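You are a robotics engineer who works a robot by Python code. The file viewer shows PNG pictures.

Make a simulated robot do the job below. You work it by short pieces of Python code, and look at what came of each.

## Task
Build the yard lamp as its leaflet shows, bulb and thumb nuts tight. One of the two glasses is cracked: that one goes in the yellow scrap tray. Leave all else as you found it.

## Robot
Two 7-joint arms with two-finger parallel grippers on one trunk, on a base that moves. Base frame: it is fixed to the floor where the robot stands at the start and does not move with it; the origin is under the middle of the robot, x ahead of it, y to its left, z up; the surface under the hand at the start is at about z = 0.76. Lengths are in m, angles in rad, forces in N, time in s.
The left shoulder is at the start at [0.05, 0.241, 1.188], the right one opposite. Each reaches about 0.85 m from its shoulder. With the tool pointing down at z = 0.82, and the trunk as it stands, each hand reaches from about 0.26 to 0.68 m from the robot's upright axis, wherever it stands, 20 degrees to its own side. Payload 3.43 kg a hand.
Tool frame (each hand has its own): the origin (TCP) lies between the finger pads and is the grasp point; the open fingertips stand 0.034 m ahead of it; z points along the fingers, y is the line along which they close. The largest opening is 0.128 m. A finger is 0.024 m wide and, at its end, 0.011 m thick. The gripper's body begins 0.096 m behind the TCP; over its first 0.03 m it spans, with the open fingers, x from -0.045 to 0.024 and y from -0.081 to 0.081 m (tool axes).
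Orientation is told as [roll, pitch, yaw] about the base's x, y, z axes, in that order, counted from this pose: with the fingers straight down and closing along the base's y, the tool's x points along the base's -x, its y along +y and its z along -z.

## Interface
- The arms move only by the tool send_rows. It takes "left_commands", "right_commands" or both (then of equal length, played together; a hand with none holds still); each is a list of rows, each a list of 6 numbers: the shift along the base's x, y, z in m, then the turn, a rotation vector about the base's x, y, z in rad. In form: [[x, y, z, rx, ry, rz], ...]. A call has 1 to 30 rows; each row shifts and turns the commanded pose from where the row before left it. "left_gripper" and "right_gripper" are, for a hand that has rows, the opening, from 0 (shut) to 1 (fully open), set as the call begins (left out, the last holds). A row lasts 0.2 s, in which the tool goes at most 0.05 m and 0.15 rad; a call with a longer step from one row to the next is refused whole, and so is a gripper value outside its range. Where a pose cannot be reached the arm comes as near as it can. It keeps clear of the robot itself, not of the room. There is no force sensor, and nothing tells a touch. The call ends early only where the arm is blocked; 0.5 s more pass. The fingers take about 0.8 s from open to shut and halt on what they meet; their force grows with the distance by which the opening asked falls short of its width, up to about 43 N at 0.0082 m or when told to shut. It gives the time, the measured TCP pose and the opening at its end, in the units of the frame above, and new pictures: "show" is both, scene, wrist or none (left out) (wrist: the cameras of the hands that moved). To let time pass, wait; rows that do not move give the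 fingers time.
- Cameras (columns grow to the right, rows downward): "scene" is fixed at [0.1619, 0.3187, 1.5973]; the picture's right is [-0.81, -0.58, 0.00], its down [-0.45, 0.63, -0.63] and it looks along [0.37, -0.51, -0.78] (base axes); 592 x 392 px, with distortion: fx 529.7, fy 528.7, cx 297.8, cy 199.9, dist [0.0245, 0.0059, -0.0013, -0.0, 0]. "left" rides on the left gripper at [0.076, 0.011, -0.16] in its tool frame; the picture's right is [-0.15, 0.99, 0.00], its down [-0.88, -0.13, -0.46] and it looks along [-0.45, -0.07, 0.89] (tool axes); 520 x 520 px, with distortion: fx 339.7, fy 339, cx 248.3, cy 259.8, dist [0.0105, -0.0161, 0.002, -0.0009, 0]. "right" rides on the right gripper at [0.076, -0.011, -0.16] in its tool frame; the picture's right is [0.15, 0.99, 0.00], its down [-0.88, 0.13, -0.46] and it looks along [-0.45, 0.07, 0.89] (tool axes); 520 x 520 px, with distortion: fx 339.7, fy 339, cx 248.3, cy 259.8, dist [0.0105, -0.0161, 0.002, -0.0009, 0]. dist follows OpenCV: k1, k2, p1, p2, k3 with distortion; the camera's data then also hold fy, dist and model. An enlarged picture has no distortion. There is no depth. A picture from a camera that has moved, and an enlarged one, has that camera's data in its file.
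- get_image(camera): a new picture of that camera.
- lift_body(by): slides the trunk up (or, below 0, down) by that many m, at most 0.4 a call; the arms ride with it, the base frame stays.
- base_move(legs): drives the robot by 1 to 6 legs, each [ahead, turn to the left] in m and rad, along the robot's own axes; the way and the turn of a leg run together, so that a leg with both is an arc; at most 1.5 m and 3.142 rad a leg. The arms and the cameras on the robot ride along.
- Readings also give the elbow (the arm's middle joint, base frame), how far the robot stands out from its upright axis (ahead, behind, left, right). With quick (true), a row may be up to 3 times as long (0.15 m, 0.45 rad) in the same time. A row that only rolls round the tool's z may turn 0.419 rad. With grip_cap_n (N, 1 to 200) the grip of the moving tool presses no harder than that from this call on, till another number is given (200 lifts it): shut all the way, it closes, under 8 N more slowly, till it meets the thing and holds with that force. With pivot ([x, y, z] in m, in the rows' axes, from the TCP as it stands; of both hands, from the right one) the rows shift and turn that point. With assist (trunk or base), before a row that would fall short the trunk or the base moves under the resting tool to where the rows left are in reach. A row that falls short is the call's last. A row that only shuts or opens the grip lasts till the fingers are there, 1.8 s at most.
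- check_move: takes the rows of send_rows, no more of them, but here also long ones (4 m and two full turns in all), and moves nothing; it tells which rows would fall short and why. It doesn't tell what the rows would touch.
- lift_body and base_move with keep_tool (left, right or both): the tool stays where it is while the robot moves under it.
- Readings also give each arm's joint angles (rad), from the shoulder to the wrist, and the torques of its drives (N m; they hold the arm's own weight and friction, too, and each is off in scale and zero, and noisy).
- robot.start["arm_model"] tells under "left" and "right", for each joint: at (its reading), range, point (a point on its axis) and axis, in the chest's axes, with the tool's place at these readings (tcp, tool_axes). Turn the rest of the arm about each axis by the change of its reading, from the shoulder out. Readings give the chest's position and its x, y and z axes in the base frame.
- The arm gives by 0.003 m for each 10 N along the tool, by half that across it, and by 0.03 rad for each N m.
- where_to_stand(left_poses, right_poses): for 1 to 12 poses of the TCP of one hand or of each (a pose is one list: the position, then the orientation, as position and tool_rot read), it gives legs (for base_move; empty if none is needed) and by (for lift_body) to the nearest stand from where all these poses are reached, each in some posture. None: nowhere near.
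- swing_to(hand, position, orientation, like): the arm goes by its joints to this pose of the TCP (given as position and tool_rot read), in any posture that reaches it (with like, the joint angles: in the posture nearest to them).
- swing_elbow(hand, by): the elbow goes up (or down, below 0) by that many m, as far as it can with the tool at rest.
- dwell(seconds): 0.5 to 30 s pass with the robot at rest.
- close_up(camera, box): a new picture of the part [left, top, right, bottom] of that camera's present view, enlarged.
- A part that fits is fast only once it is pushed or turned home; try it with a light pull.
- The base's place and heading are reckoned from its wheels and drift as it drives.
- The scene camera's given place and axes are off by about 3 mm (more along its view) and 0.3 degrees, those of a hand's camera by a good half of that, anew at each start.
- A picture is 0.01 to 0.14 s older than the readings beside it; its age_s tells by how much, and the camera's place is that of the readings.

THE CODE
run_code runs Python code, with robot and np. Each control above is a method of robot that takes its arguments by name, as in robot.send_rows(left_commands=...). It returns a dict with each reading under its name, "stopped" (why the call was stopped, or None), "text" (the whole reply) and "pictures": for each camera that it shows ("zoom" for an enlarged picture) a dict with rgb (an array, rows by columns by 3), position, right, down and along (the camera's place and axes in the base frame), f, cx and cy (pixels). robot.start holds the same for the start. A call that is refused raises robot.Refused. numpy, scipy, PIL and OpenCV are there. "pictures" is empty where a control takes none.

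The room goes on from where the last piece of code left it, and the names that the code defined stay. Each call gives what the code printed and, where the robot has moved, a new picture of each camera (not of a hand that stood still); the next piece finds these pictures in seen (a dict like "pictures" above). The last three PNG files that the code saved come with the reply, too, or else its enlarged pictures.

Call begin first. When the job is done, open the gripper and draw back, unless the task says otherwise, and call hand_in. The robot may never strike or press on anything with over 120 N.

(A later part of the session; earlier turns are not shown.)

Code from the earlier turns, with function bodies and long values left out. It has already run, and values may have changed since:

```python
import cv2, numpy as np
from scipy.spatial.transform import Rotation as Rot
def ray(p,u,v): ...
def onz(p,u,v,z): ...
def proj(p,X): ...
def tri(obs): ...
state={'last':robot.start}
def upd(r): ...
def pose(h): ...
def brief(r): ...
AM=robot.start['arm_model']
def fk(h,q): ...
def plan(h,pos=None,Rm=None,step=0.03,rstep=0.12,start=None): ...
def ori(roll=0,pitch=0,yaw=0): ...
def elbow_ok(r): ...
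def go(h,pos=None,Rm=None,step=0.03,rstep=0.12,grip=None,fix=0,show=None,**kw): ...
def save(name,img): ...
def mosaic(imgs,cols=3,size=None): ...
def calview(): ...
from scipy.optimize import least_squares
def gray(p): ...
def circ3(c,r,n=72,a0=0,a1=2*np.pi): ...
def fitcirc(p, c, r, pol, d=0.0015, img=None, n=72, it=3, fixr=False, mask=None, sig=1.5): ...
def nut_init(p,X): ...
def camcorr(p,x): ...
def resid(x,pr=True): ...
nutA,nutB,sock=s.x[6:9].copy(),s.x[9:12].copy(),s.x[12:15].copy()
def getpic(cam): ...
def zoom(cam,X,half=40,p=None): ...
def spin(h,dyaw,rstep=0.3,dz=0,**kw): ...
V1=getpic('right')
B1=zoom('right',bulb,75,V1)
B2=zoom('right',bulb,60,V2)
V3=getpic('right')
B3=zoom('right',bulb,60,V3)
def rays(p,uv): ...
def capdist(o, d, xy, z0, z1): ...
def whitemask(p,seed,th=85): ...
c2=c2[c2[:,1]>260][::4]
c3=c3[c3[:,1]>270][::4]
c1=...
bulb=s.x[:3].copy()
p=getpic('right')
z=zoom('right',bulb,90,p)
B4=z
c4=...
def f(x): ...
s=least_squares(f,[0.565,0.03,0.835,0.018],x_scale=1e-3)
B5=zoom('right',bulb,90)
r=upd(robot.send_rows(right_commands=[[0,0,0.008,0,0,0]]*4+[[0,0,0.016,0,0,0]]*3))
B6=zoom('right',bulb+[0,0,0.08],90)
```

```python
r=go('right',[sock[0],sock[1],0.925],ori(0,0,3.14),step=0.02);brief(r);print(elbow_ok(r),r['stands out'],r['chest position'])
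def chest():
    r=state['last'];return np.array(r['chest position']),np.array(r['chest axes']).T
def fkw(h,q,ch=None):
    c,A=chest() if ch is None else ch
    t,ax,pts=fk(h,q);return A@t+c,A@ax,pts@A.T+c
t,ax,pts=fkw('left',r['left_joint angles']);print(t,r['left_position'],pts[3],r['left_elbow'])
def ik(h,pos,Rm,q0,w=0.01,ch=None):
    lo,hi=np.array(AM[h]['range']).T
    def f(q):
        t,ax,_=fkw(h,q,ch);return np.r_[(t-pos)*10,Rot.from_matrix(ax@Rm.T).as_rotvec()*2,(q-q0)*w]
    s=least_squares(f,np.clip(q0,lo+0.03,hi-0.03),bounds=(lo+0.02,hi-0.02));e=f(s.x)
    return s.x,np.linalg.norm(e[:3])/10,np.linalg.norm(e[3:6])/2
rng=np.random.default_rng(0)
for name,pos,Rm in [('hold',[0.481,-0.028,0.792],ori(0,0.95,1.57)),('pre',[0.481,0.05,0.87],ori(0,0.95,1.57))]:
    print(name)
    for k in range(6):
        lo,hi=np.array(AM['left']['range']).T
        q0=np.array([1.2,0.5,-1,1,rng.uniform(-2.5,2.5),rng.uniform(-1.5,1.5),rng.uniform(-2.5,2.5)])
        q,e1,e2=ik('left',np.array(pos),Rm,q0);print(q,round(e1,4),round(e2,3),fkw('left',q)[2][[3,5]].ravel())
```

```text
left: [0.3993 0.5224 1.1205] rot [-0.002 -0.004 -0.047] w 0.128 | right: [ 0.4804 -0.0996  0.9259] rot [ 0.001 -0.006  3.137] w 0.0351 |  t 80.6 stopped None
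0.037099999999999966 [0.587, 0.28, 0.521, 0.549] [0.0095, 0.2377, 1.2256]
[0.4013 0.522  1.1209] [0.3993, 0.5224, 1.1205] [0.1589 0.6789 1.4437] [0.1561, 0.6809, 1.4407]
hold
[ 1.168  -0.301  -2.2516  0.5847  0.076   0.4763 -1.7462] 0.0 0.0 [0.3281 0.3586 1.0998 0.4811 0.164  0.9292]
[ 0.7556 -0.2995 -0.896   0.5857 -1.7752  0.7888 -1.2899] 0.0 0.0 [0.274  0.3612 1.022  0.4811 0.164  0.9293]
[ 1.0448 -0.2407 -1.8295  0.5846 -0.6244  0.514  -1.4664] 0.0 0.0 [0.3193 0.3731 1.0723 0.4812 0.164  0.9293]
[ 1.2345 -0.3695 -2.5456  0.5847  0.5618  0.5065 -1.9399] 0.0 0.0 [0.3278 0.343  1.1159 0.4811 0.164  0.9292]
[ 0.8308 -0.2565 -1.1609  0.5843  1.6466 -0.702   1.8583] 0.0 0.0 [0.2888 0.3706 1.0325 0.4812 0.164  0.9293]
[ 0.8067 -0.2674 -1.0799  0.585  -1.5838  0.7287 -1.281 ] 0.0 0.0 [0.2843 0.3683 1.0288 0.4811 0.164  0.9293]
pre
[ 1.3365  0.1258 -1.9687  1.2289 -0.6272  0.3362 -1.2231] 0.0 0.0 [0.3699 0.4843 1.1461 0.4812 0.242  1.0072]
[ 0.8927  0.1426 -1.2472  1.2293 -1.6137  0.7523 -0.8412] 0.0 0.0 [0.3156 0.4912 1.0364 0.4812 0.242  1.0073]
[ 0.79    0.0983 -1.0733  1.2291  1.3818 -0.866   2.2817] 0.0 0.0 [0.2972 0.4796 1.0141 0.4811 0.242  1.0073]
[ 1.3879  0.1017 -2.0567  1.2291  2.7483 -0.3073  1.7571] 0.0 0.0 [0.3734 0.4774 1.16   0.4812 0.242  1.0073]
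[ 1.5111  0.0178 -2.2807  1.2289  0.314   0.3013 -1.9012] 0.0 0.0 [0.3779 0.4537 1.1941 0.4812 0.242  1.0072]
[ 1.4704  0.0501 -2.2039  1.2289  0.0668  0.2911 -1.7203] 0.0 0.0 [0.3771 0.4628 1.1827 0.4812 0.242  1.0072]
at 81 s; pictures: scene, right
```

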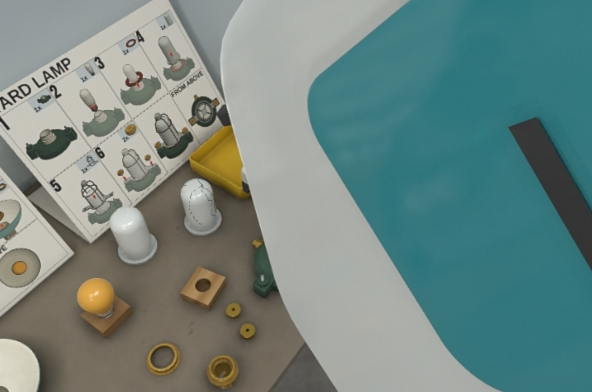

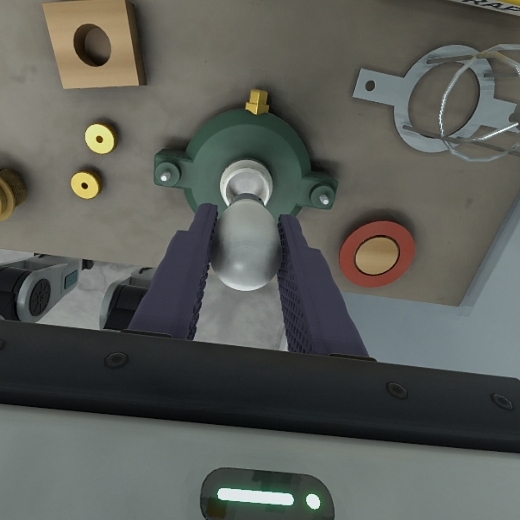

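```python
tp=np.array([0.48,0.16,0.99]);tR=ori(0,0.95,1.57)
q,e1,e2=ik('left',tp,tR,np.array([1.2,0.15,-1.7,1.3,-1.0,0.5,-1.1]));print(q,e1,e2)
qa=np.array(state['last']['left_joint angles'])
for t in np.linspace(0,1,8):
    tt,ax,pts=fkw('left',qa+(q-qa)*t);print(round(t,2),tt,pts[3],pts[5])
```

```text
[ 1.4734  0.5604 -1.751   1.6659 -1.0061  0.5399 -0.8419] 3.878578790579064e-06 3.018734009396053e-05
0.0 [0.4013 0.522  1.1209] [0.1589 0.6789 1.4437] [0.4004 0.5223 1.3569]
0.14 [0.4918 0.6473 1.1347] [0.1047 0.7374 1.3906] [0.3836 0.6351 1.3441]
0.29 [0.5481 0.7253 1.1298] [0.082  0.774  1.3141] [0.3728 0.703  1.2863]
0.43 [0.6023 0.7119 1.1116] [0.0978 0.7857 1.2342] [0.3878 0.7103 1.2101]
0.57 [0.6485 0.5958 1.1035] [0.148  0.7722 1.1716] [0.4252 0.6582 1.1477]
0.71 [0.6428 0.4099 1.1045] [0.219  0.7358 1.1418] [0.4642 0.5635 1.1175]
0.86 [0.565  0.2346 1.0751] [0.2916 0.6808 1.1512] [0.4841 0.4525 1.1162]
1.0 [0.48 0.16 0.99] [0.3472 0.6128 1.1955] [0.4802 0.352  1.1272]
at 81 s; pictures: none, as the robot has not moved
```

```python
st=pose('left')
rows1=plan('left',[0.50,0.36,1.08],ori(0,0,1.57))
rows2=plan('left',tp,tR,start=(np.array([0.50,0.36,1.08]),ori(0,0,1.57)))
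print(len(rows1),len(rows2),robot.check_move(left_commands=rows1+rows2)['text'])
r=upd(robot.send_rows(left_commands=rows1));brief(r);print(r['left_joint angles'],r['left_elbow'])
if not r['stopped']:
    r=go('left',tp,tR,rstep=0.1);brief(r);print(r['left_joint angles'],r['left_elbow'])
```

```text
14 8 left hand would fall short: row 14, 19, 20, 21, 22 (row 14: joint 1, 2 at its end (1 is at the shoulder); short by 0.013 m and 0.105 rad; another posture of the arm reaches the last pose; with assist the robot looks for a place from which the rows are in reach)
left: [0.4932 0.3708 1.0843] rot [0.    0.006 1.459] w 0.128 | right: [ 0.4801 -0.0996  0.9259] rot [-0.002  0.002  3.134] w 0.0351 |  t 83.7 stopped None
[-1.161, 2.559, 1.309, 1.627, 1.911, -1.522, 2.494] [0.323, 0.6208, 1.3249]
left: [0.4864 0.2867 1.0462] rot [-0.016  0.378  1.497] w 0.128 | right: [ 0.4803 -0.0994  0.9259] rot [-0.002  0.     3.134] w 0.0351 |  t 85.0 stopped None
[-1.157, 2.564, 1.15, 1.691, 2.122, -1.038, 2.466] [0.3276, 0.6202, 1.3222]
at 85 s; pictures: scene, left
```

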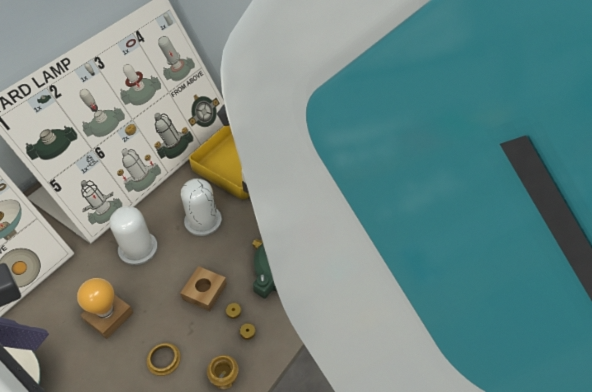

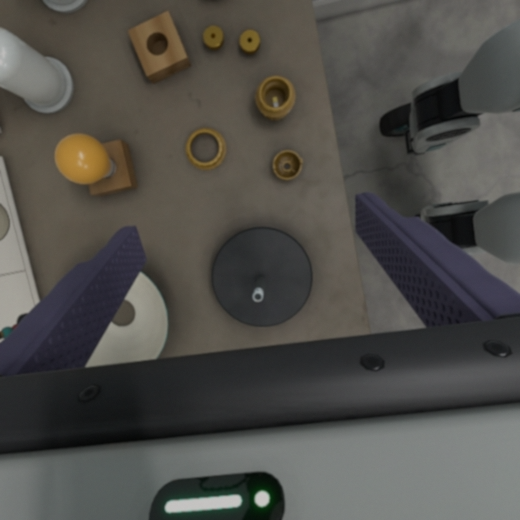

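```python
tp2=np.array([0.42,0.36,1.08]);tR2=ori(0,0.5,1.57)
q,e1,e2=ik('left',tp2,tR2,np.array([1.6,0.7,-1.7,1.7,1.5,-1.0,2.4]));print(q,e1,e2,fkw('left',q)[2][3])
q2,e1,e2=ik('left',tp2,tR2,np.array([1.6,0.7,-1.7,1.7,-1.5,1.0,-0.8]));print(q2,e1,e2,fkw('left',q2)[2][3])
for qq in (q2,q):
    try:
        r=upd(robot.swing_to(hand='left',position=list(tp2),orientation=[0,0.5,1.57],like=list(qq)));print(r['text']);break
    except robot.Refused as e: print('refused',e)
```

```text
[ 1.7435  1.0183 -1.5591  2.024   1.9744 -1.2394  2.5972] 2.8092096923017887e-06 5.254966851137179e-06 [0.2563 0.723  1.2533]
[ 1.769   1.0182 -1.5895  2.024  -1.1571  1.227  -0.55  ] 2.728721344880311e-06 7.774268928831646e-06 [0.2556 0.723  1.2572]
clock: 91.2
left_position: [0.4198, 0.3596, 1.0792]
left_tool_rot: [0.006, 0.499, 1.569]
left_width: 0.128
left_joint angles: [1.799, 1.018, -1.639, 2.023, -1.143, 1.204, -0.564]
left_joint torques: [10.76, -1.24, 6.85, -0.85, 0.5, -0.45, -0.04]
left_elbow: [0.2542, 0.7227, 1.266]
right_position: [0.4802, -0.0994, 0.9256]
right_tool_rot: [-0.002, 0.0, 3.134]
right_width: 0.0351
right_joint angles: [1.351, 0.972, -1.47, 1.632, 1.443, -1.496, -2.52]
right_joint torques: [13.93, 1.82, 6.8, 1.75, 0.12, -0.02, 0.03]
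right_elbow: [0.2263, -0.258, 1.185]
trunk travel left (down, up): [-0.394, 0.007]
robot x, y, heading: [0.0078, 0.2394, -0.04]
stands out: [0.586, 0.28, 0.557, 0.55]
chest position: [0.009, 0.2371, 1.2259]
chest axes: [[0.9991, -0.0429, -0.0002], [0.0429, 0.9991, -0.0001], [0.0002, 0.0001, 1.0]]
at 91 s; pictures: scene, left
```

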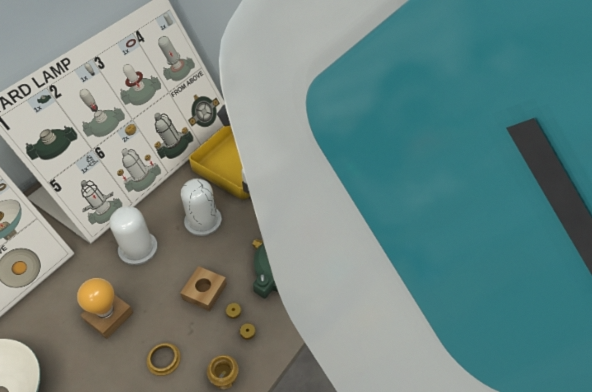

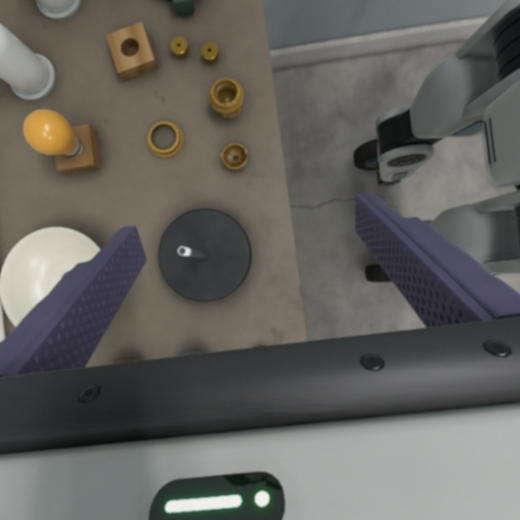

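```python
POLE=np.array([0.495,0.343,0.90])
def polegap():
    t,ax,pts=fkw('left',state['last']['left_joint angles'])
    segs=[(pts[3],pts[5]),(pts[5],pts[6]),(pts[6],t)]
    return min(np.linalg.norm(a+(b-a)*s-POLE) for a,b in segs for s in np.linspace(0,1,30))
r=go('left',[0.47,0.16,1.0],ori(0,1.0,1.57));brief(r);print(r['left_joint angles'],polegap())
r=go('left',[0.475,0.06,0.89],ori(0,1.05,1.57),step=0.02);brief(r);print(r['left_joint angles'],polegap())
p=getpic('left');z=zoom('left',sock+[0,0,0.01],80,p);save('a.png',z['rgb'])
```

```text
left: [0.4716 0.1604 1.0029] rot [-0.007  1.     1.567] w 0.128 | right: [ 0.4801 -0.0995  0.9261] rot [-0.002  0.002  3.134] w 0.0351 |  t 93.3 stopped None
[1.325, 0.606, -1.552, 1.719, -1.178, 0.613, -0.752] 0.18671260688711164
left: [0.474  0.0612 0.8884] rot [-0.002  1.051  1.567] w 0.128 | right: [ 0.4802 -0.0994  0.9261] rot [-0.002  0.     3.134] w 0.0351 |  t 95.4 stopped None
[1.077, 0.257, -1.555, 1.325, -1.176, 0.49, -0.991] 0.12843882275900284
at 95 s; pictures: scene, left, a.png
```

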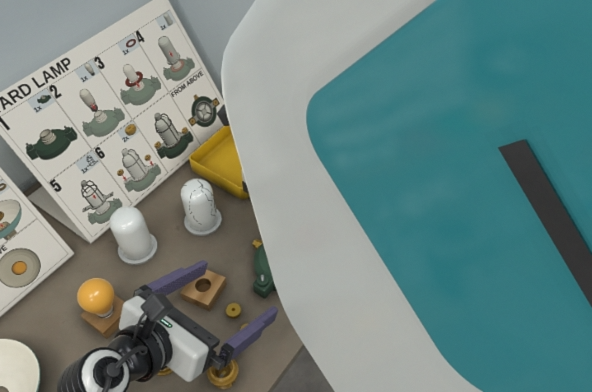

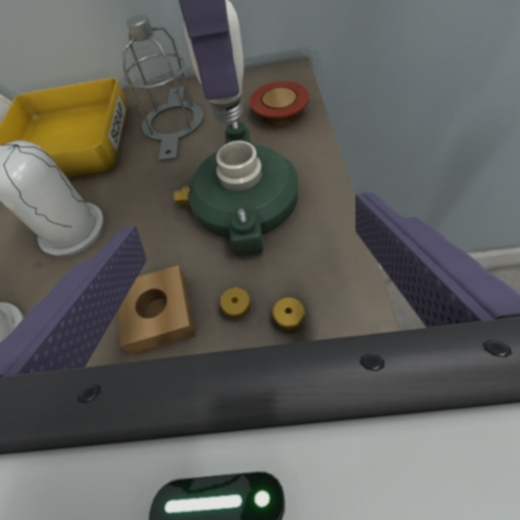

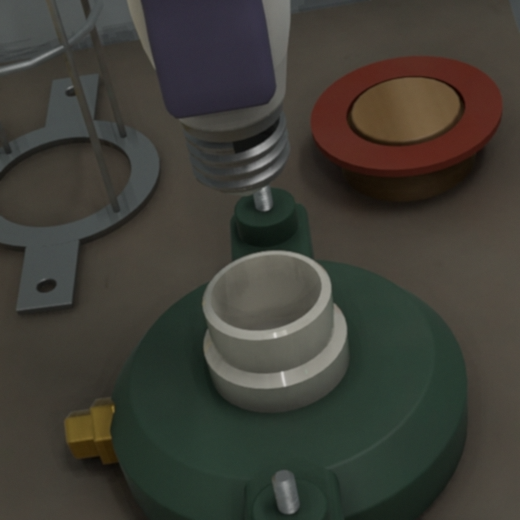

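```python
def draw(p,items):
    im=p['rgb'].copy()
    for X,col in items:
        for u,v in proj(p,X):
            if abs(u)<5000 and abs(v)<5000: cv2.circle(im,(int(round(u)),int(round(v))),1,col,-1)
    return im
r=upd(robot.send_rows(right_commands=[[0.0005,-0.0006,-0.0115,0,0,0]]*2));brief(r)
z=zoom('left',sock+[0,0,0.01],55)
sockL,rr,res=fitcirc(z,sock,0.019,-1,0.003,it=4,fixr=True);print(sockL-sock,res)
t=pose('right')[0];off=sockL-sock
a=draw(z,[(circ3(sockL,0.019),(255,0,0)),(circ3(t+off-[0,0,0.05],0.0135),(0,255,0)),(circ3(t+off-[0,0,0.066],0.0135),(0,255,255))])
zr=zoom('right',sock,55)
b=draw(zr,[(circ3(sock,0.019),(255,0,0)),(circ3(t-[0,0,0.05],0.0135),(0,255,0)),(circ3(t-[0,0,0.066],0.0135),(0,255,255))])
save('a.png',np.hstack([a,b]))
```

```text
left: [0.4739 0.0613 0.8885] rot [-0.004  1.049  1.568] w 0.128 | right: [ 0.4808 -0.1011  0.9038] rot [-0.002  0.     3.134] w 0.0351 |  t 96.2 stopped None
[0.0007 0.0022 0.    ] 5.183304731949667e-05
at 96 s; pictures: scene, right, a.png
```

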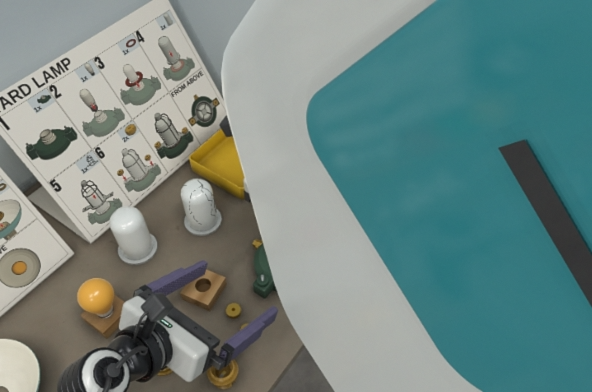

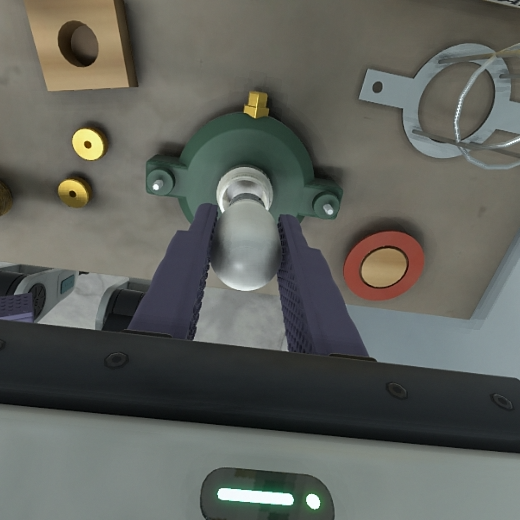

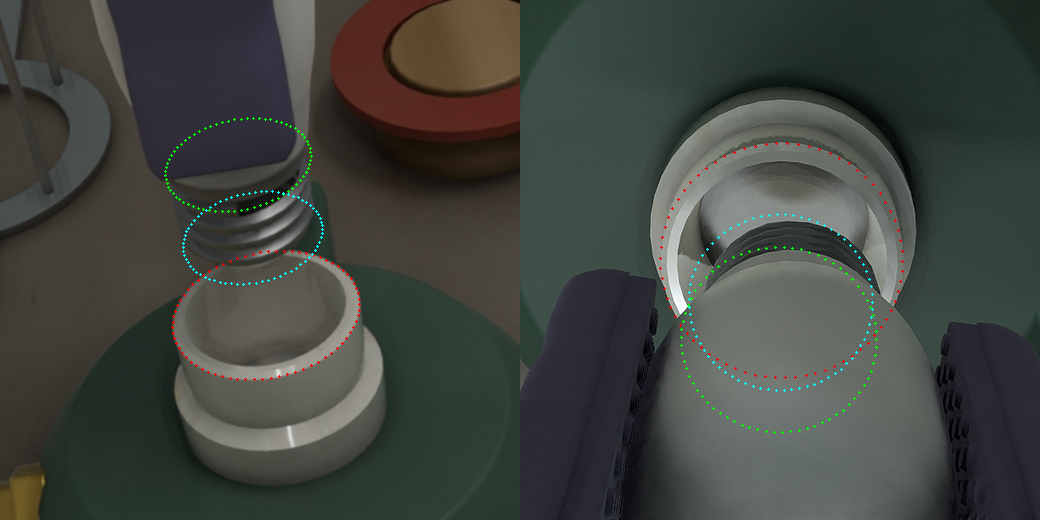

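```python
def probe(h,dz,n,z0=None,thr=0.0016,verbose=True):
    z0=pose(h)[0][2] if z0 is None else z0
    for k in range(n):
        r=upd(robot.send_rows(**{h+'_commands':[[0,0,dz,0,0,0],[0]*6]}));z0+=dz
        p=pose(h)[0];e=p[2]-z0
        if verbose: print(round(z0,4),p,'err',round(e*1000,1),r[h+'_tool_rot'],r[h+'_width'],r[h+'_joint torques'][:4],r['stopped'] or '')
        if e>thr or r['stopped']: break
    return z0
r=upd(robot.send_rows(right_commands=[[0,0,-0.008,0,0,0]]*2));brief(r)
zc=probe('right',-0.002,10)
z=zoom('left',sock+[0,0,0.01],55);zr=zoom('right',sock,55);save('a.png',np.hstack([z['rgb'],zr['rgb']]))
```

```text
left: [0.474  0.0613 0.8884] rot [-0.002  1.049  1.568] w 0.128 | right: [ 0.4817 -0.1017  0.8864] rot [-0.002  0.     3.134] w 0.0351 |  t 97.0 stopped None
0.8844 [ 0.4812 -0.1038  0.8832] err -1.2 [-0.002, 0.0, 3.134] 0.0351 [13.13, 1.67, 6.56, 1.6] 
0.8824 [ 0.4824 -0.1027  0.8821] err -0.3 [-0.002, 0.0, 3.134] 0.0351 [12.99, 1.8, 6.48, 1.5] 
0.8804 [ 0.4818 -0.1025  0.8806] err 0.2 [-0.002, 0.0, 3.134] 0.0351 [13.24, 1.81, 6.49, 1.51] 
0.8784 [ 0.4817 -0.1044  0.8779] err -0.5 [-0.002, 0.0, 3.134] 0.0351 [13.89, 2.53, 6.75, 2.03] 
0.8764 [ 0.4803 -0.1007  0.8767] err 0.3 [-0.003, 0.0, 3.135] 0.0351 [13.18, 3.9, 6.75, 0.4] 
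0.8744 [ 0.4804 -0.1007  0.8766] err 2.2 [-0.006, -0.001, 3.136] 0.0351 [12.57, 2.79, 5.79, 0.16]
at 100 s; pictures: scene, right, a.png
```

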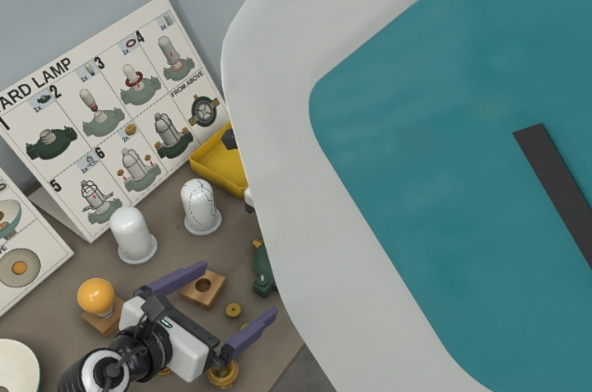

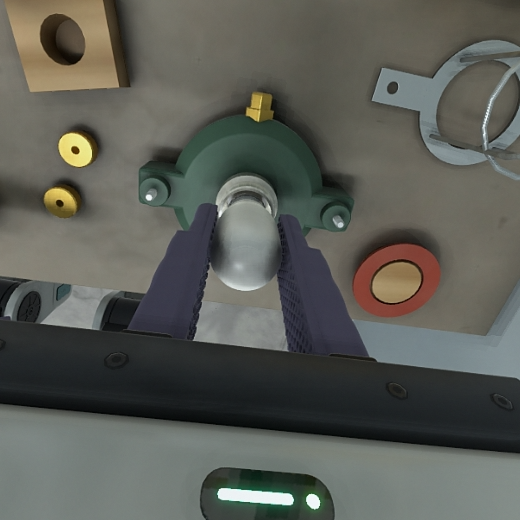

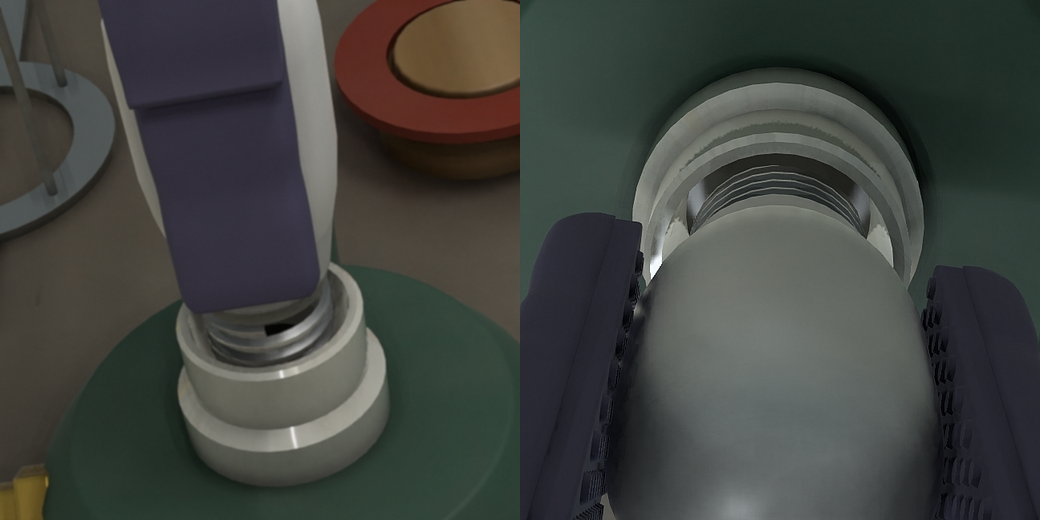

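```python
r=upd(robot.send_rows(right_commands=[[-0.001,0.002,0.001,0,0,0],[0]*6]));brief(r);print(r['right_joint torques'])
lug=np.array([0.481,-0.03,0.78])
zl=zoom('left',lug,50);zr=zoom('right',lug,50);save('a.png',np.hstack([zl['rgb'],zr['rgb']]))
```

```text
left: [0.4739 0.0612 0.8883] rot [-0.003  1.049  1.568] w 0.128 | right: [ 0.4803 -0.1006  0.8766] rot [-0.004  0.001  3.135] w 0.0351 |  t 100.8 stopped None
[12.54, 2.8, 5.96, 1.56, -0.07, 0.26, 0.02]
at 101 s; pictures: scene, a.png
```

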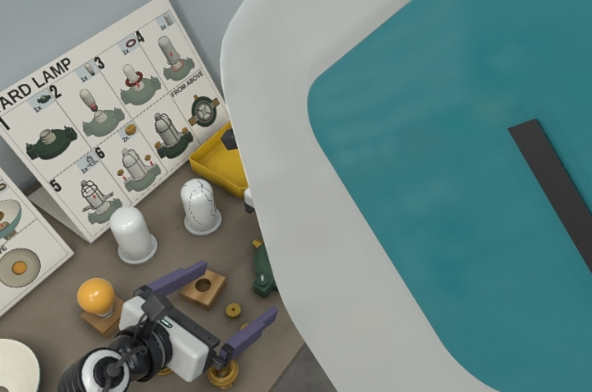

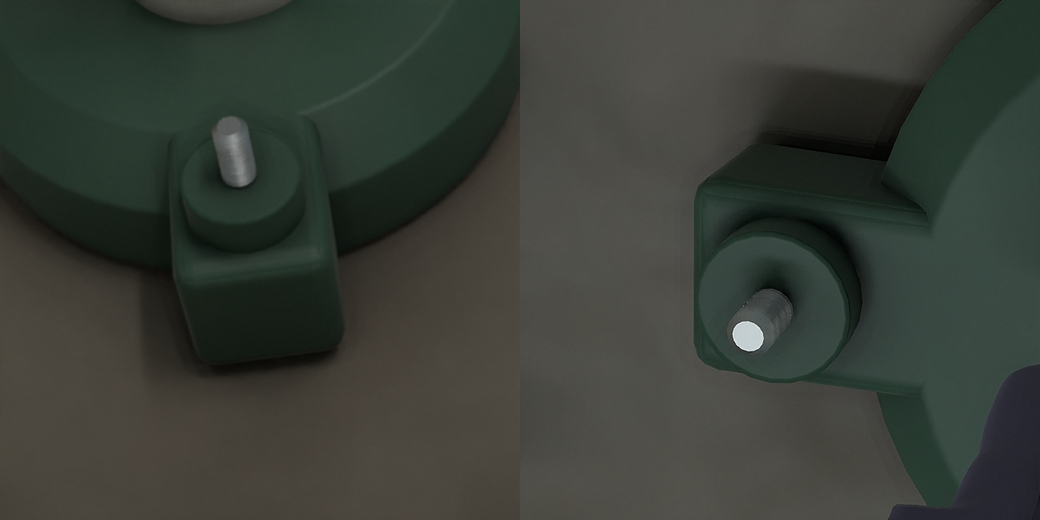

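```python
print('stud top',tri([(zl,229,124),(zr,748-520,336)]))
print('boss top centre',tri([(zl,240,178),(zr,775-520,306)]))
print('lug top corner +x',tri([(zl,180,275),(zr,699-520,188)]))
print('lug top corner -x',tri([(zl,331,262),(zr,699-520,362)]))
print('lug bottom corner +x',tri([(zl,200,364),(zr,760-520,144)]))
print('junction',onz(zr,885-520,160,0.76),onz(zr,882-520,184,0.778),onz(zr,930-520,228,0.788))
print('left only bottom corners',onz(zl,200,364,0.76),onz(zl,343,348,0.76))
print('right nuts', [onz(getpic('right'),u,v,0.7763) for u,v in ((77,149),(61,201))],nutA,nutB)
```

```text
stud top (array([ 0.4814, -0.0336,  0.814 ]), [0.0006437029226085065, 0.0006437029226085752])
boss top centre (array([ 0.4815, -0.0335,  0.8   ]), [0.000701982952466125, 0.0007019829524661408])
lug top corner +x (array([ 0.4939, -0.0209,  0.7918]), [0.0006467248740738955, 0.0006467248740739696])
lug top corner -x (array([ 0.4681, -0.0204,  0.7902]), [0.00048040280153998803, 0.00048040280153996694])
lug bottom corner +x (array([ 0.4947, -0.0217,  0.763 ]), [0.0009468819122818064, 0.0009468819122819201])
junction [ 0.4935 -0.0404  0.76  ] [ 0.4941 -0.0434  0.778 ] [ 0.4914 -0.0523  0.788 ]
left only bottom corners [ 0.496  -0.0233  0.76  ] [ 0.469  -0.0226  0.76  ]
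right nuts [array([0.4975, 0.029 , 0.7763]), array([0.455 , 0.0448, 0.7763])] [0.4965 0.0298 0.7763] [0.453  0.0455 0.7764]
at 101 s; pictures: none, as the robot has not moved
```

```python
print('brass top',tri([(V1,439,108),(V3,98,103)]))
TL=0.88
RL=ori(0,TL,np.pi/2);zt=RL[:,2];print(zt)
holdP=np.array([0.482,-0.031,0.776])-0.034*zt;print(holdP)
rows=plan('left',holdP-0.04*zt+[0,0,0.005],RL,step=0.015)
print(robot.check_move(left_commands=rows)['text'])
r=go('left',holdP-0.04*zt+[0,0,0.005],RL,step=0.015,grip=0.36);brief(r);print(polegap())
p=getpic('left');z=zoom('left',lug,110,p)
tl,Rl=pose('left')
save('a.png',draw(z,[(np.array([tl+Rl[:,2]*s for s in np.linspace(0,0.08,40)]),(255,0,0))]))
```

```text
brass top (array([0.4361, 0.1268, 0.7952]), [0.0005621901633437045, 0.0005621901633436446])
[-0.     -0.7707 -0.6372]
[ 0.482  -0.0048  0.7977]
every row is in reach
left: [0.4828 0.0256 0.8271] rot [0.003 0.883 1.57 ] w 0.0467 | right: [ 0.4803 -0.1006  0.8766] rot [-0.004  0.001  3.135] w 0.0351 |  t 102.3 stopped None
0.13766987588528387
at 102 s; pictures: scene, left, a.png
```

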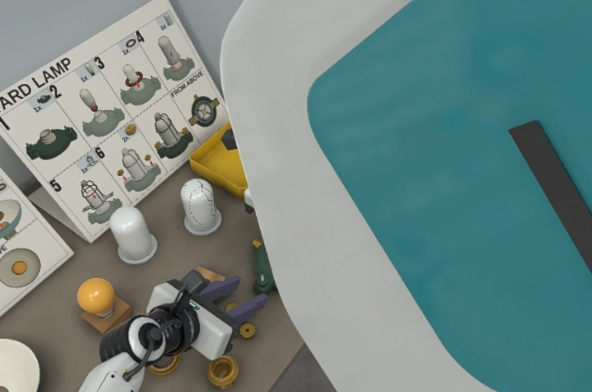

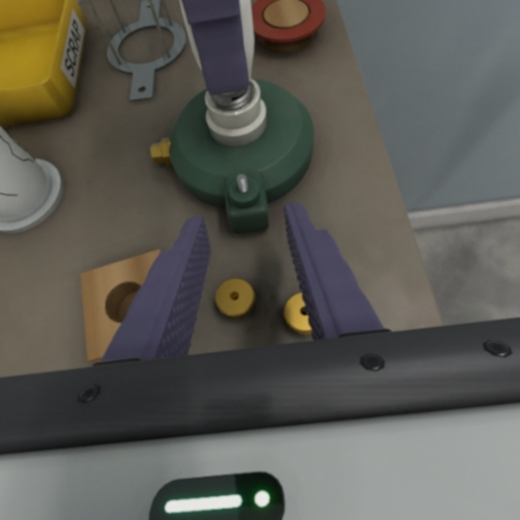

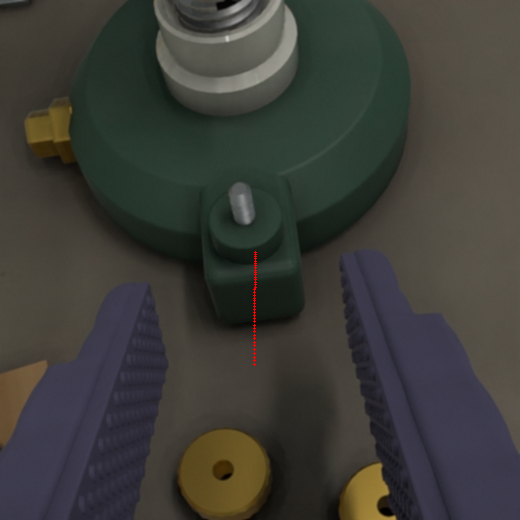

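```python
r=go('left',holdP+[-0.0005,0,0.001],RL,step=0.01);brief(r)
z1=zoom('left',lug,110);z2=zoom('right',lug,70)
r=upd(robot.send_rows(left_commands=[[0]*6],left_gripper=0.0,grip_cap_n=40));brief(r)
z3=zoom('left',lug,110);z4=zoom('right',lug,70)
save('a.png',mosaic([z1['rgb'],z2['rgb'],z3['rgb'],z4['rgb']],2))
print(r['right_joint torques'],r['left_joint torques'])
```

```text
left: [ 0.4795 -0.0049  0.7991] rot [0.004 0.883 1.58 ] w 0.0467 | right: [ 0.4803 -0.1006  0.8766] rot [-0.004  0.001  3.135] w 0.0351 |  t 103.8 stopped None
left: [ 0.4793 -0.0043  0.7995] rot [0.001 0.884 1.578] w 0.0275 | right: [ 0.4802 -0.1005  0.8766] rot [-0.002  0.001  3.135] w 0.0351 |  t 104.5 stopped None
[12.25, 2.39, 5.96, 1.55, -0.01, 0.31, -0.02] [13.16, -5.58, 4.46, 3.47, 0.72, -0.18, -0.05]
at 105 s; pictures: scene, left, a.png
```

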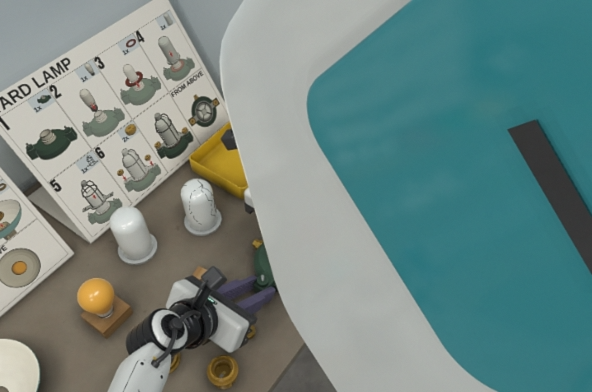

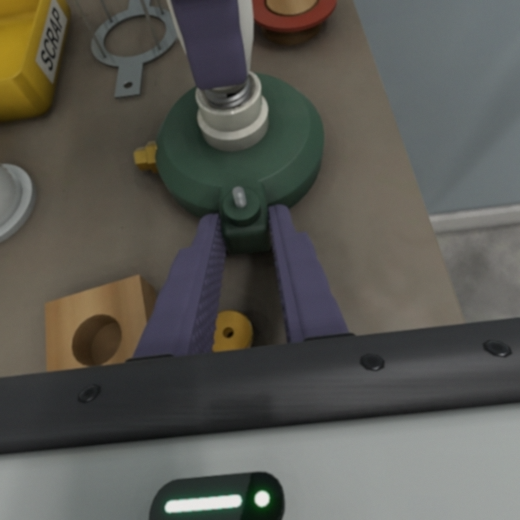

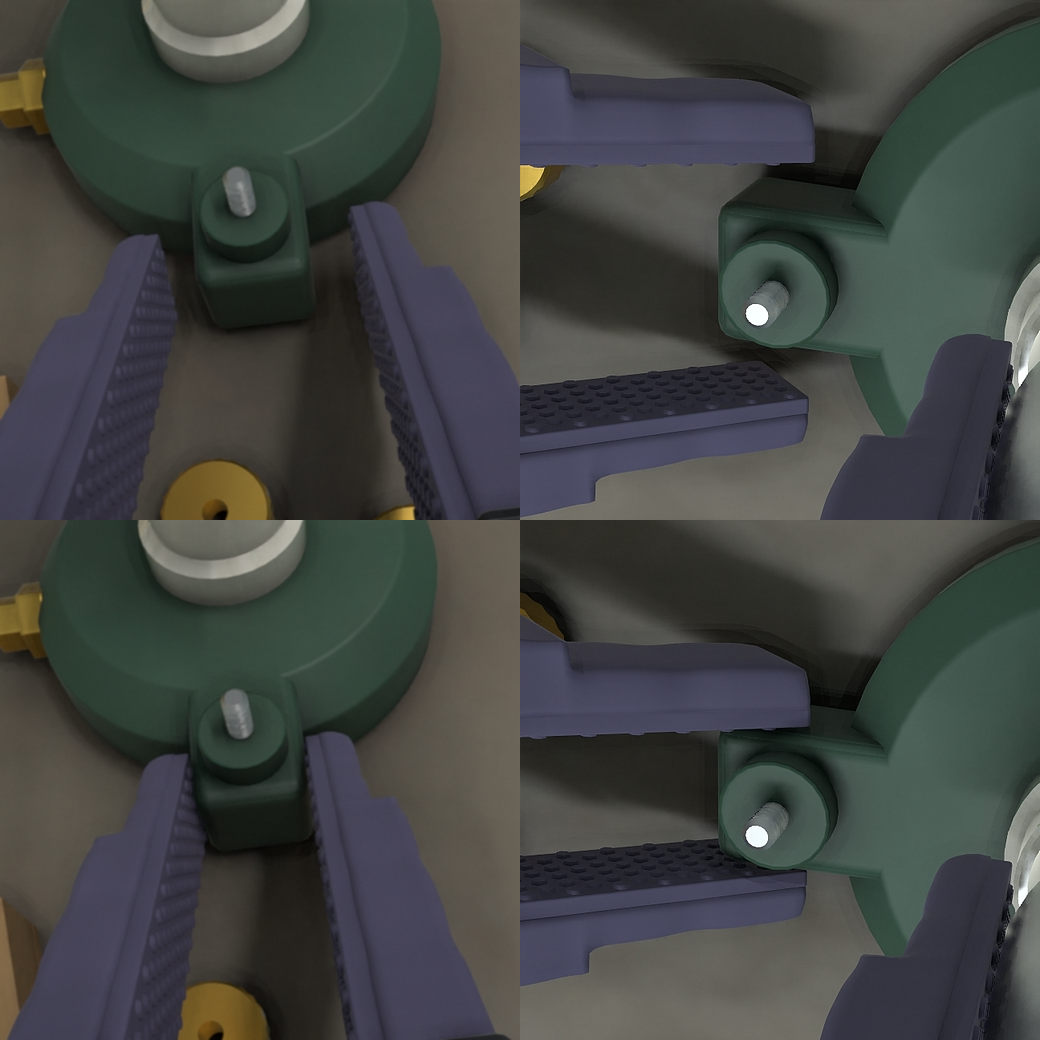

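```python
def turn(h,n,da=-0.5,pitch=0.0036,tmax=0.25,rows=2):
    out=[]
    for k in range(n):
        r=upd(robot.send_rows(**{h+'_commands':[[0,0,pitch*da/(2*np.pi)/rows,0,0,da/rows]]*rows}))
        p=pose(h)[0];tq=r[h+'_joint torques']
        print(p,r[h+'_tool_rot'],r[h+'_width'],'q7',r[h+'_joint angles'][6],'tq',tq,'L',r['left_position'],r['stopped'] or '')
        if r['stopped'] or abs(tq[6])>tmax: break
    return r
r=turn('right',5)
z=zoom('left',sock+[0,0,0.01],60);zr=zoom('right',sock,55);save('a.png',np.hstack([z['rgb'],zr['rgb']]))
```

```text
[ 0.4801 -0.1006  0.8763] [-0.001, 0.001, 2.634] 0.0351 q7 -2.035 tq [11.78, 2.76, 5.98, 1.76, -0.07, 0.28, 0.05] L [0.4792, -0.0043, 0.7995] 
[ 0.4818 -0.1008  0.877 ] [0.001, 0.0, 2.141] 0.035 q7 -1.536 tq [12.42, 1.89, 5.3, 1.29, 0.02, 0.31, 0.03] L [0.4791, -0.0043, 0.7995] 
[ 0.4817 -0.1009  0.8766] [-0.001, 0.003, 1.641] 0.035 q7 -1.038 tq [11.44, 1.73, 5.68, 1.4, -0.09, 0.29, 0.0] L [0.4791, -0.0043, 0.7995] 
[ 0.4791 -0.101   0.875 ] [0.001, 0.001, 1.137] 0.035 q7 -0.534 tq [11.32, 1.18, 5.95, 2.55, 0.41, 0.05, 0.01] L [0.4791, -0.0043, 0.7995] 
[ 0.479  -0.1009  0.8747] [-0.001, 0.001, 0.633] 0.035 q7 -0.033 tq [11.08, 1.32, 5.75, 2.58, 0.63, 0.06, 0.04] L [0.4791, -0.0043, 0.7995]
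at 108 s; pictures: scene, right, a.png
```

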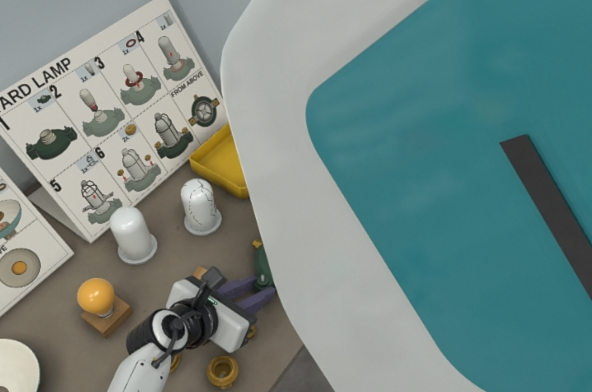

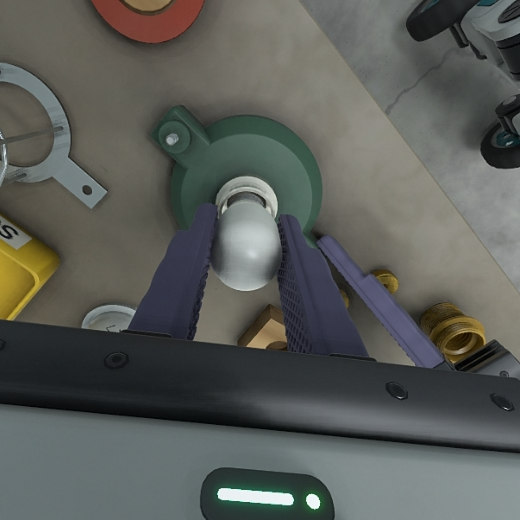

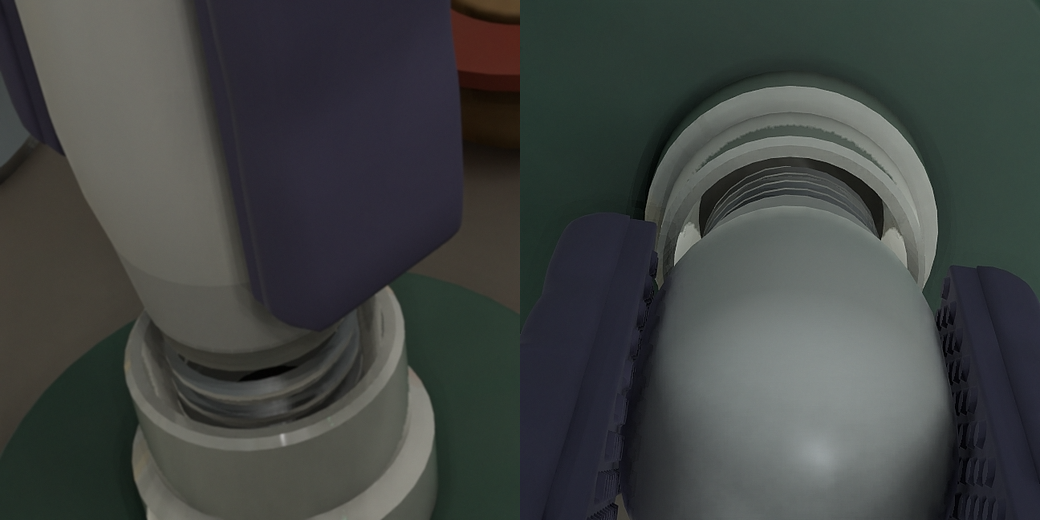

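```python
r=turn('right',5,da=-0.55)
z=zoom('left',sock+[0,0,0.01],60);zr=zoom('right',sock,55);save('a.png',np.hstack([z['rgb'],zr['rgb']]));print(elbow_ok(r))
```

```text
[ 0.48   -0.1005  0.8759] [-0.002, 0.001, 0.087] 0.035 q7 0.508 tq [10.63, 1.82, 5.18, 2.18, 0.29, 0.22, 0.04] L [0.479, -0.0043, 0.7995] 
[ 0.4801 -0.1005  0.8756] [-0.002, 0.002, -0.463] 0.035 q7 1.049 tq [11.06, 2.56, 5.73, 1.71, -0.24, 0.44, 0.02] L [0.479, -0.0043, 0.7995] 
[ 0.4806 -0.1004  0.8748] [-0.002, 0.001, -1.018] 0.035 q7 1.6 tq [10.76, 1.95, 5.31, 2.05, 0.21, 0.25, 0.01] L [0.4789, -0.0043, 0.7995] 
[ 0.4807 -0.1005  0.8745] [-0.002, 0.002, -1.566] 0.035 q7 2.145 tq [11.75, 3.3, 5.93, 2.21, -0.04, 0.45, 0.05] L [0.4789, -0.0043, 0.7995] 
[ 0.4802 -0.1009  0.8735] [-0.001, -0.003, -2.113] 0.035 q7 2.691 tq [10.98, 2.41, 5.35, 2.41, 0.13, 0.35, 0.05] L [0.4788, -0.0044, 0.7995] 
0.0479
at 112 s; pictures: scene, right, a.png
```

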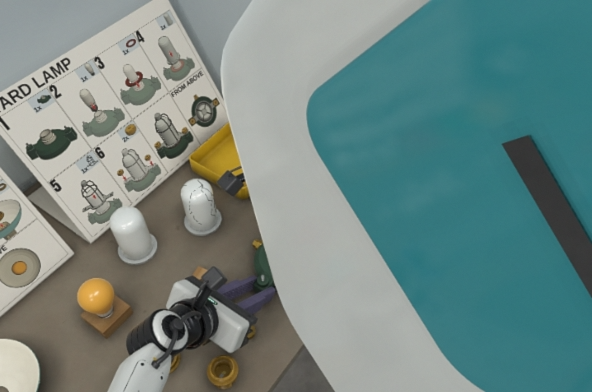

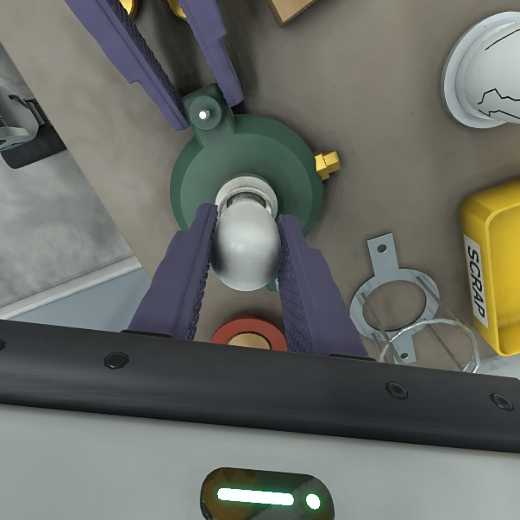

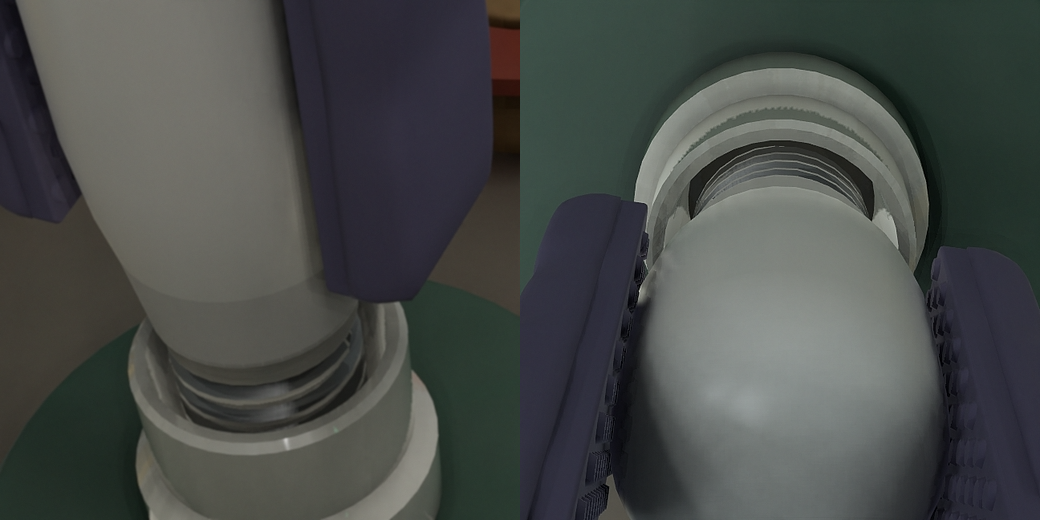

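```python
def grip(h,g,cap=None):
    kw={} if cap is None else {'grip_cap_n':cap}
    return upd(robot.send_rows(**{h+'_commands':[[0]*6],h+'_gripper':g},**kw))
def wait(h,n=2): return upd(robot.send_rows(**{h+'_commands':[[0]*6]*n}))
r=grip('right',0.45);brief(r)
zA=zoom('left',sock+[0,0,0.02],70)
r=spin('right',5.4,0.3);brief(r)
r=wait('right');brief(r)
r=grip('right',0,15);brief(r)
r=turn('right',10,da=-0.54)
z=zoom('left',sock+[0,0,0.02],70);save('a.png',np.hstack([zA['rgb'],z['rgb']]));print(elbow_ok(r))
```

```text
left: [ 0.4788 -0.0044  0.7995] rot [-0.002  0.884  1.579] w 0.0279 | right: [ 0.4807 -0.1001  0.8725] rot [-0.001 -0.005 -2.115] w 0.0571 |  t 113.0 stopped None
left: [ 0.4788 -0.0044  0.7995] rot [-0.002  0.884  1.579] w 0.0279 | right: [ 0.4809 -0.1004  0.872 ] rot [ 0.005  0.    -2.995] w 0.0571 |  t 117.4 stopped None
left: [ 0.4788 -0.0044  0.7995] rot [-0.002  0.884  1.579] w 0.0279 | right: [ 0.481  -0.1007  0.8719] rot [ 0.005  0.    -2.999] w 0.0571 |  t 117.9 stopped None
left: [ 0.4788 -0.0044  0.7995] rot [-0.002  0.884  1.579] w 0.0279 | right: [ 0.4803 -0.1006  0.8719] rot [ 0.005  0.    -2.999] w 0.036 |  t 120.2 stopped None
[ 0.4803 -0.1008  0.8716] [0.005, -0.002, 2.741] 0.036 q7 -2.138 tq [13.29, 2.11, 6.86, 1.65, 0.01, 0.18, 0.04] L [0.4788, -0.0044, 0.7995] 
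[ 0.4812 -0.1009  0.8712] [0.003, 0.0, 2.204] 0.036 q7 -1.604 tq [13.13, 2.42, 6.68, 1.83, 0.0, 0.12, -0.03] L [0.4788, -0.0044, 0.7995] 
[ 0.481  -0.101   0.8709] [0.004, 0.0, 1.66] 0.036 q7 -1.066 tq [13.08, 2.47, 6.99, 1.74, -0.08, 0.04, 0.01] L [0.4788, -0.0044, 0.7995] 
[ 0.481  -0.1023  0.8713] [0.003, 0.0, 1.121] 0.036 q7 -0.529 tq [12.34, 2.17, 6.33, 1.38, 0.01, 0.27, -0.01] L [0.4788, -0.0044, 0.7995] 
[ 0.4809 -0.1021  0.871 ] [0.004, 0.002, 0.584] 0.036 q7 0.007 tq [13.64, 1.86, 7.44, 1.88, -0.14, 0.74, 0.02] L [0.4788, -0.0043, 0.7995] 
[ 0.4795 -0.101   0.8714] [0.002, 0.001, 0.044] 0.036 q7 0.545 tq [12.87, 1.52, 6.72, 1.71, 0.01, 0.77, 0.05] L [0.4788, -0.0043, 0.7995] 
[ 0.4795 -0.1009  0.8711] [0.002, 0.006, -0.494] 0.036 q7 1.08 tq [13.23, 3.48, 6.98, 1.67, -0.33, 0.34, 0.03] L [0.4788, -0.0043, 0.7995] 
[ 0.4794 -0.0997  0.8696] [-0.001, -0.005, -1.039] 0.036 q7 1.627 tq [13.3, 3.69, 6.79, 2.63, 0.0, 0.38, 0.0] L [0.4788, -0.0043, 0.7995] 
[ 0.4795 -0.0997  0.8693] [-0.001, -0.003, -1.575] 0.036 q7 2.159 tq [11.95, 2.92, 5.99, 1.81, -0.05, 0.14, 0.01] L [0.4788, -0.0043, 0.7995] 
[ 0.4811 -0.1009  0.8688] [-0.002, -0.002, -2.113] 0.0359 q7 2.691 tq [11.88, 3.03, 6.03, 1.9, -0.01, 0.1, 0.03] L [0.4788, -0.0043, 0.7995] 
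0.0479
at 128 s; pictures: scene, right, a.png
```

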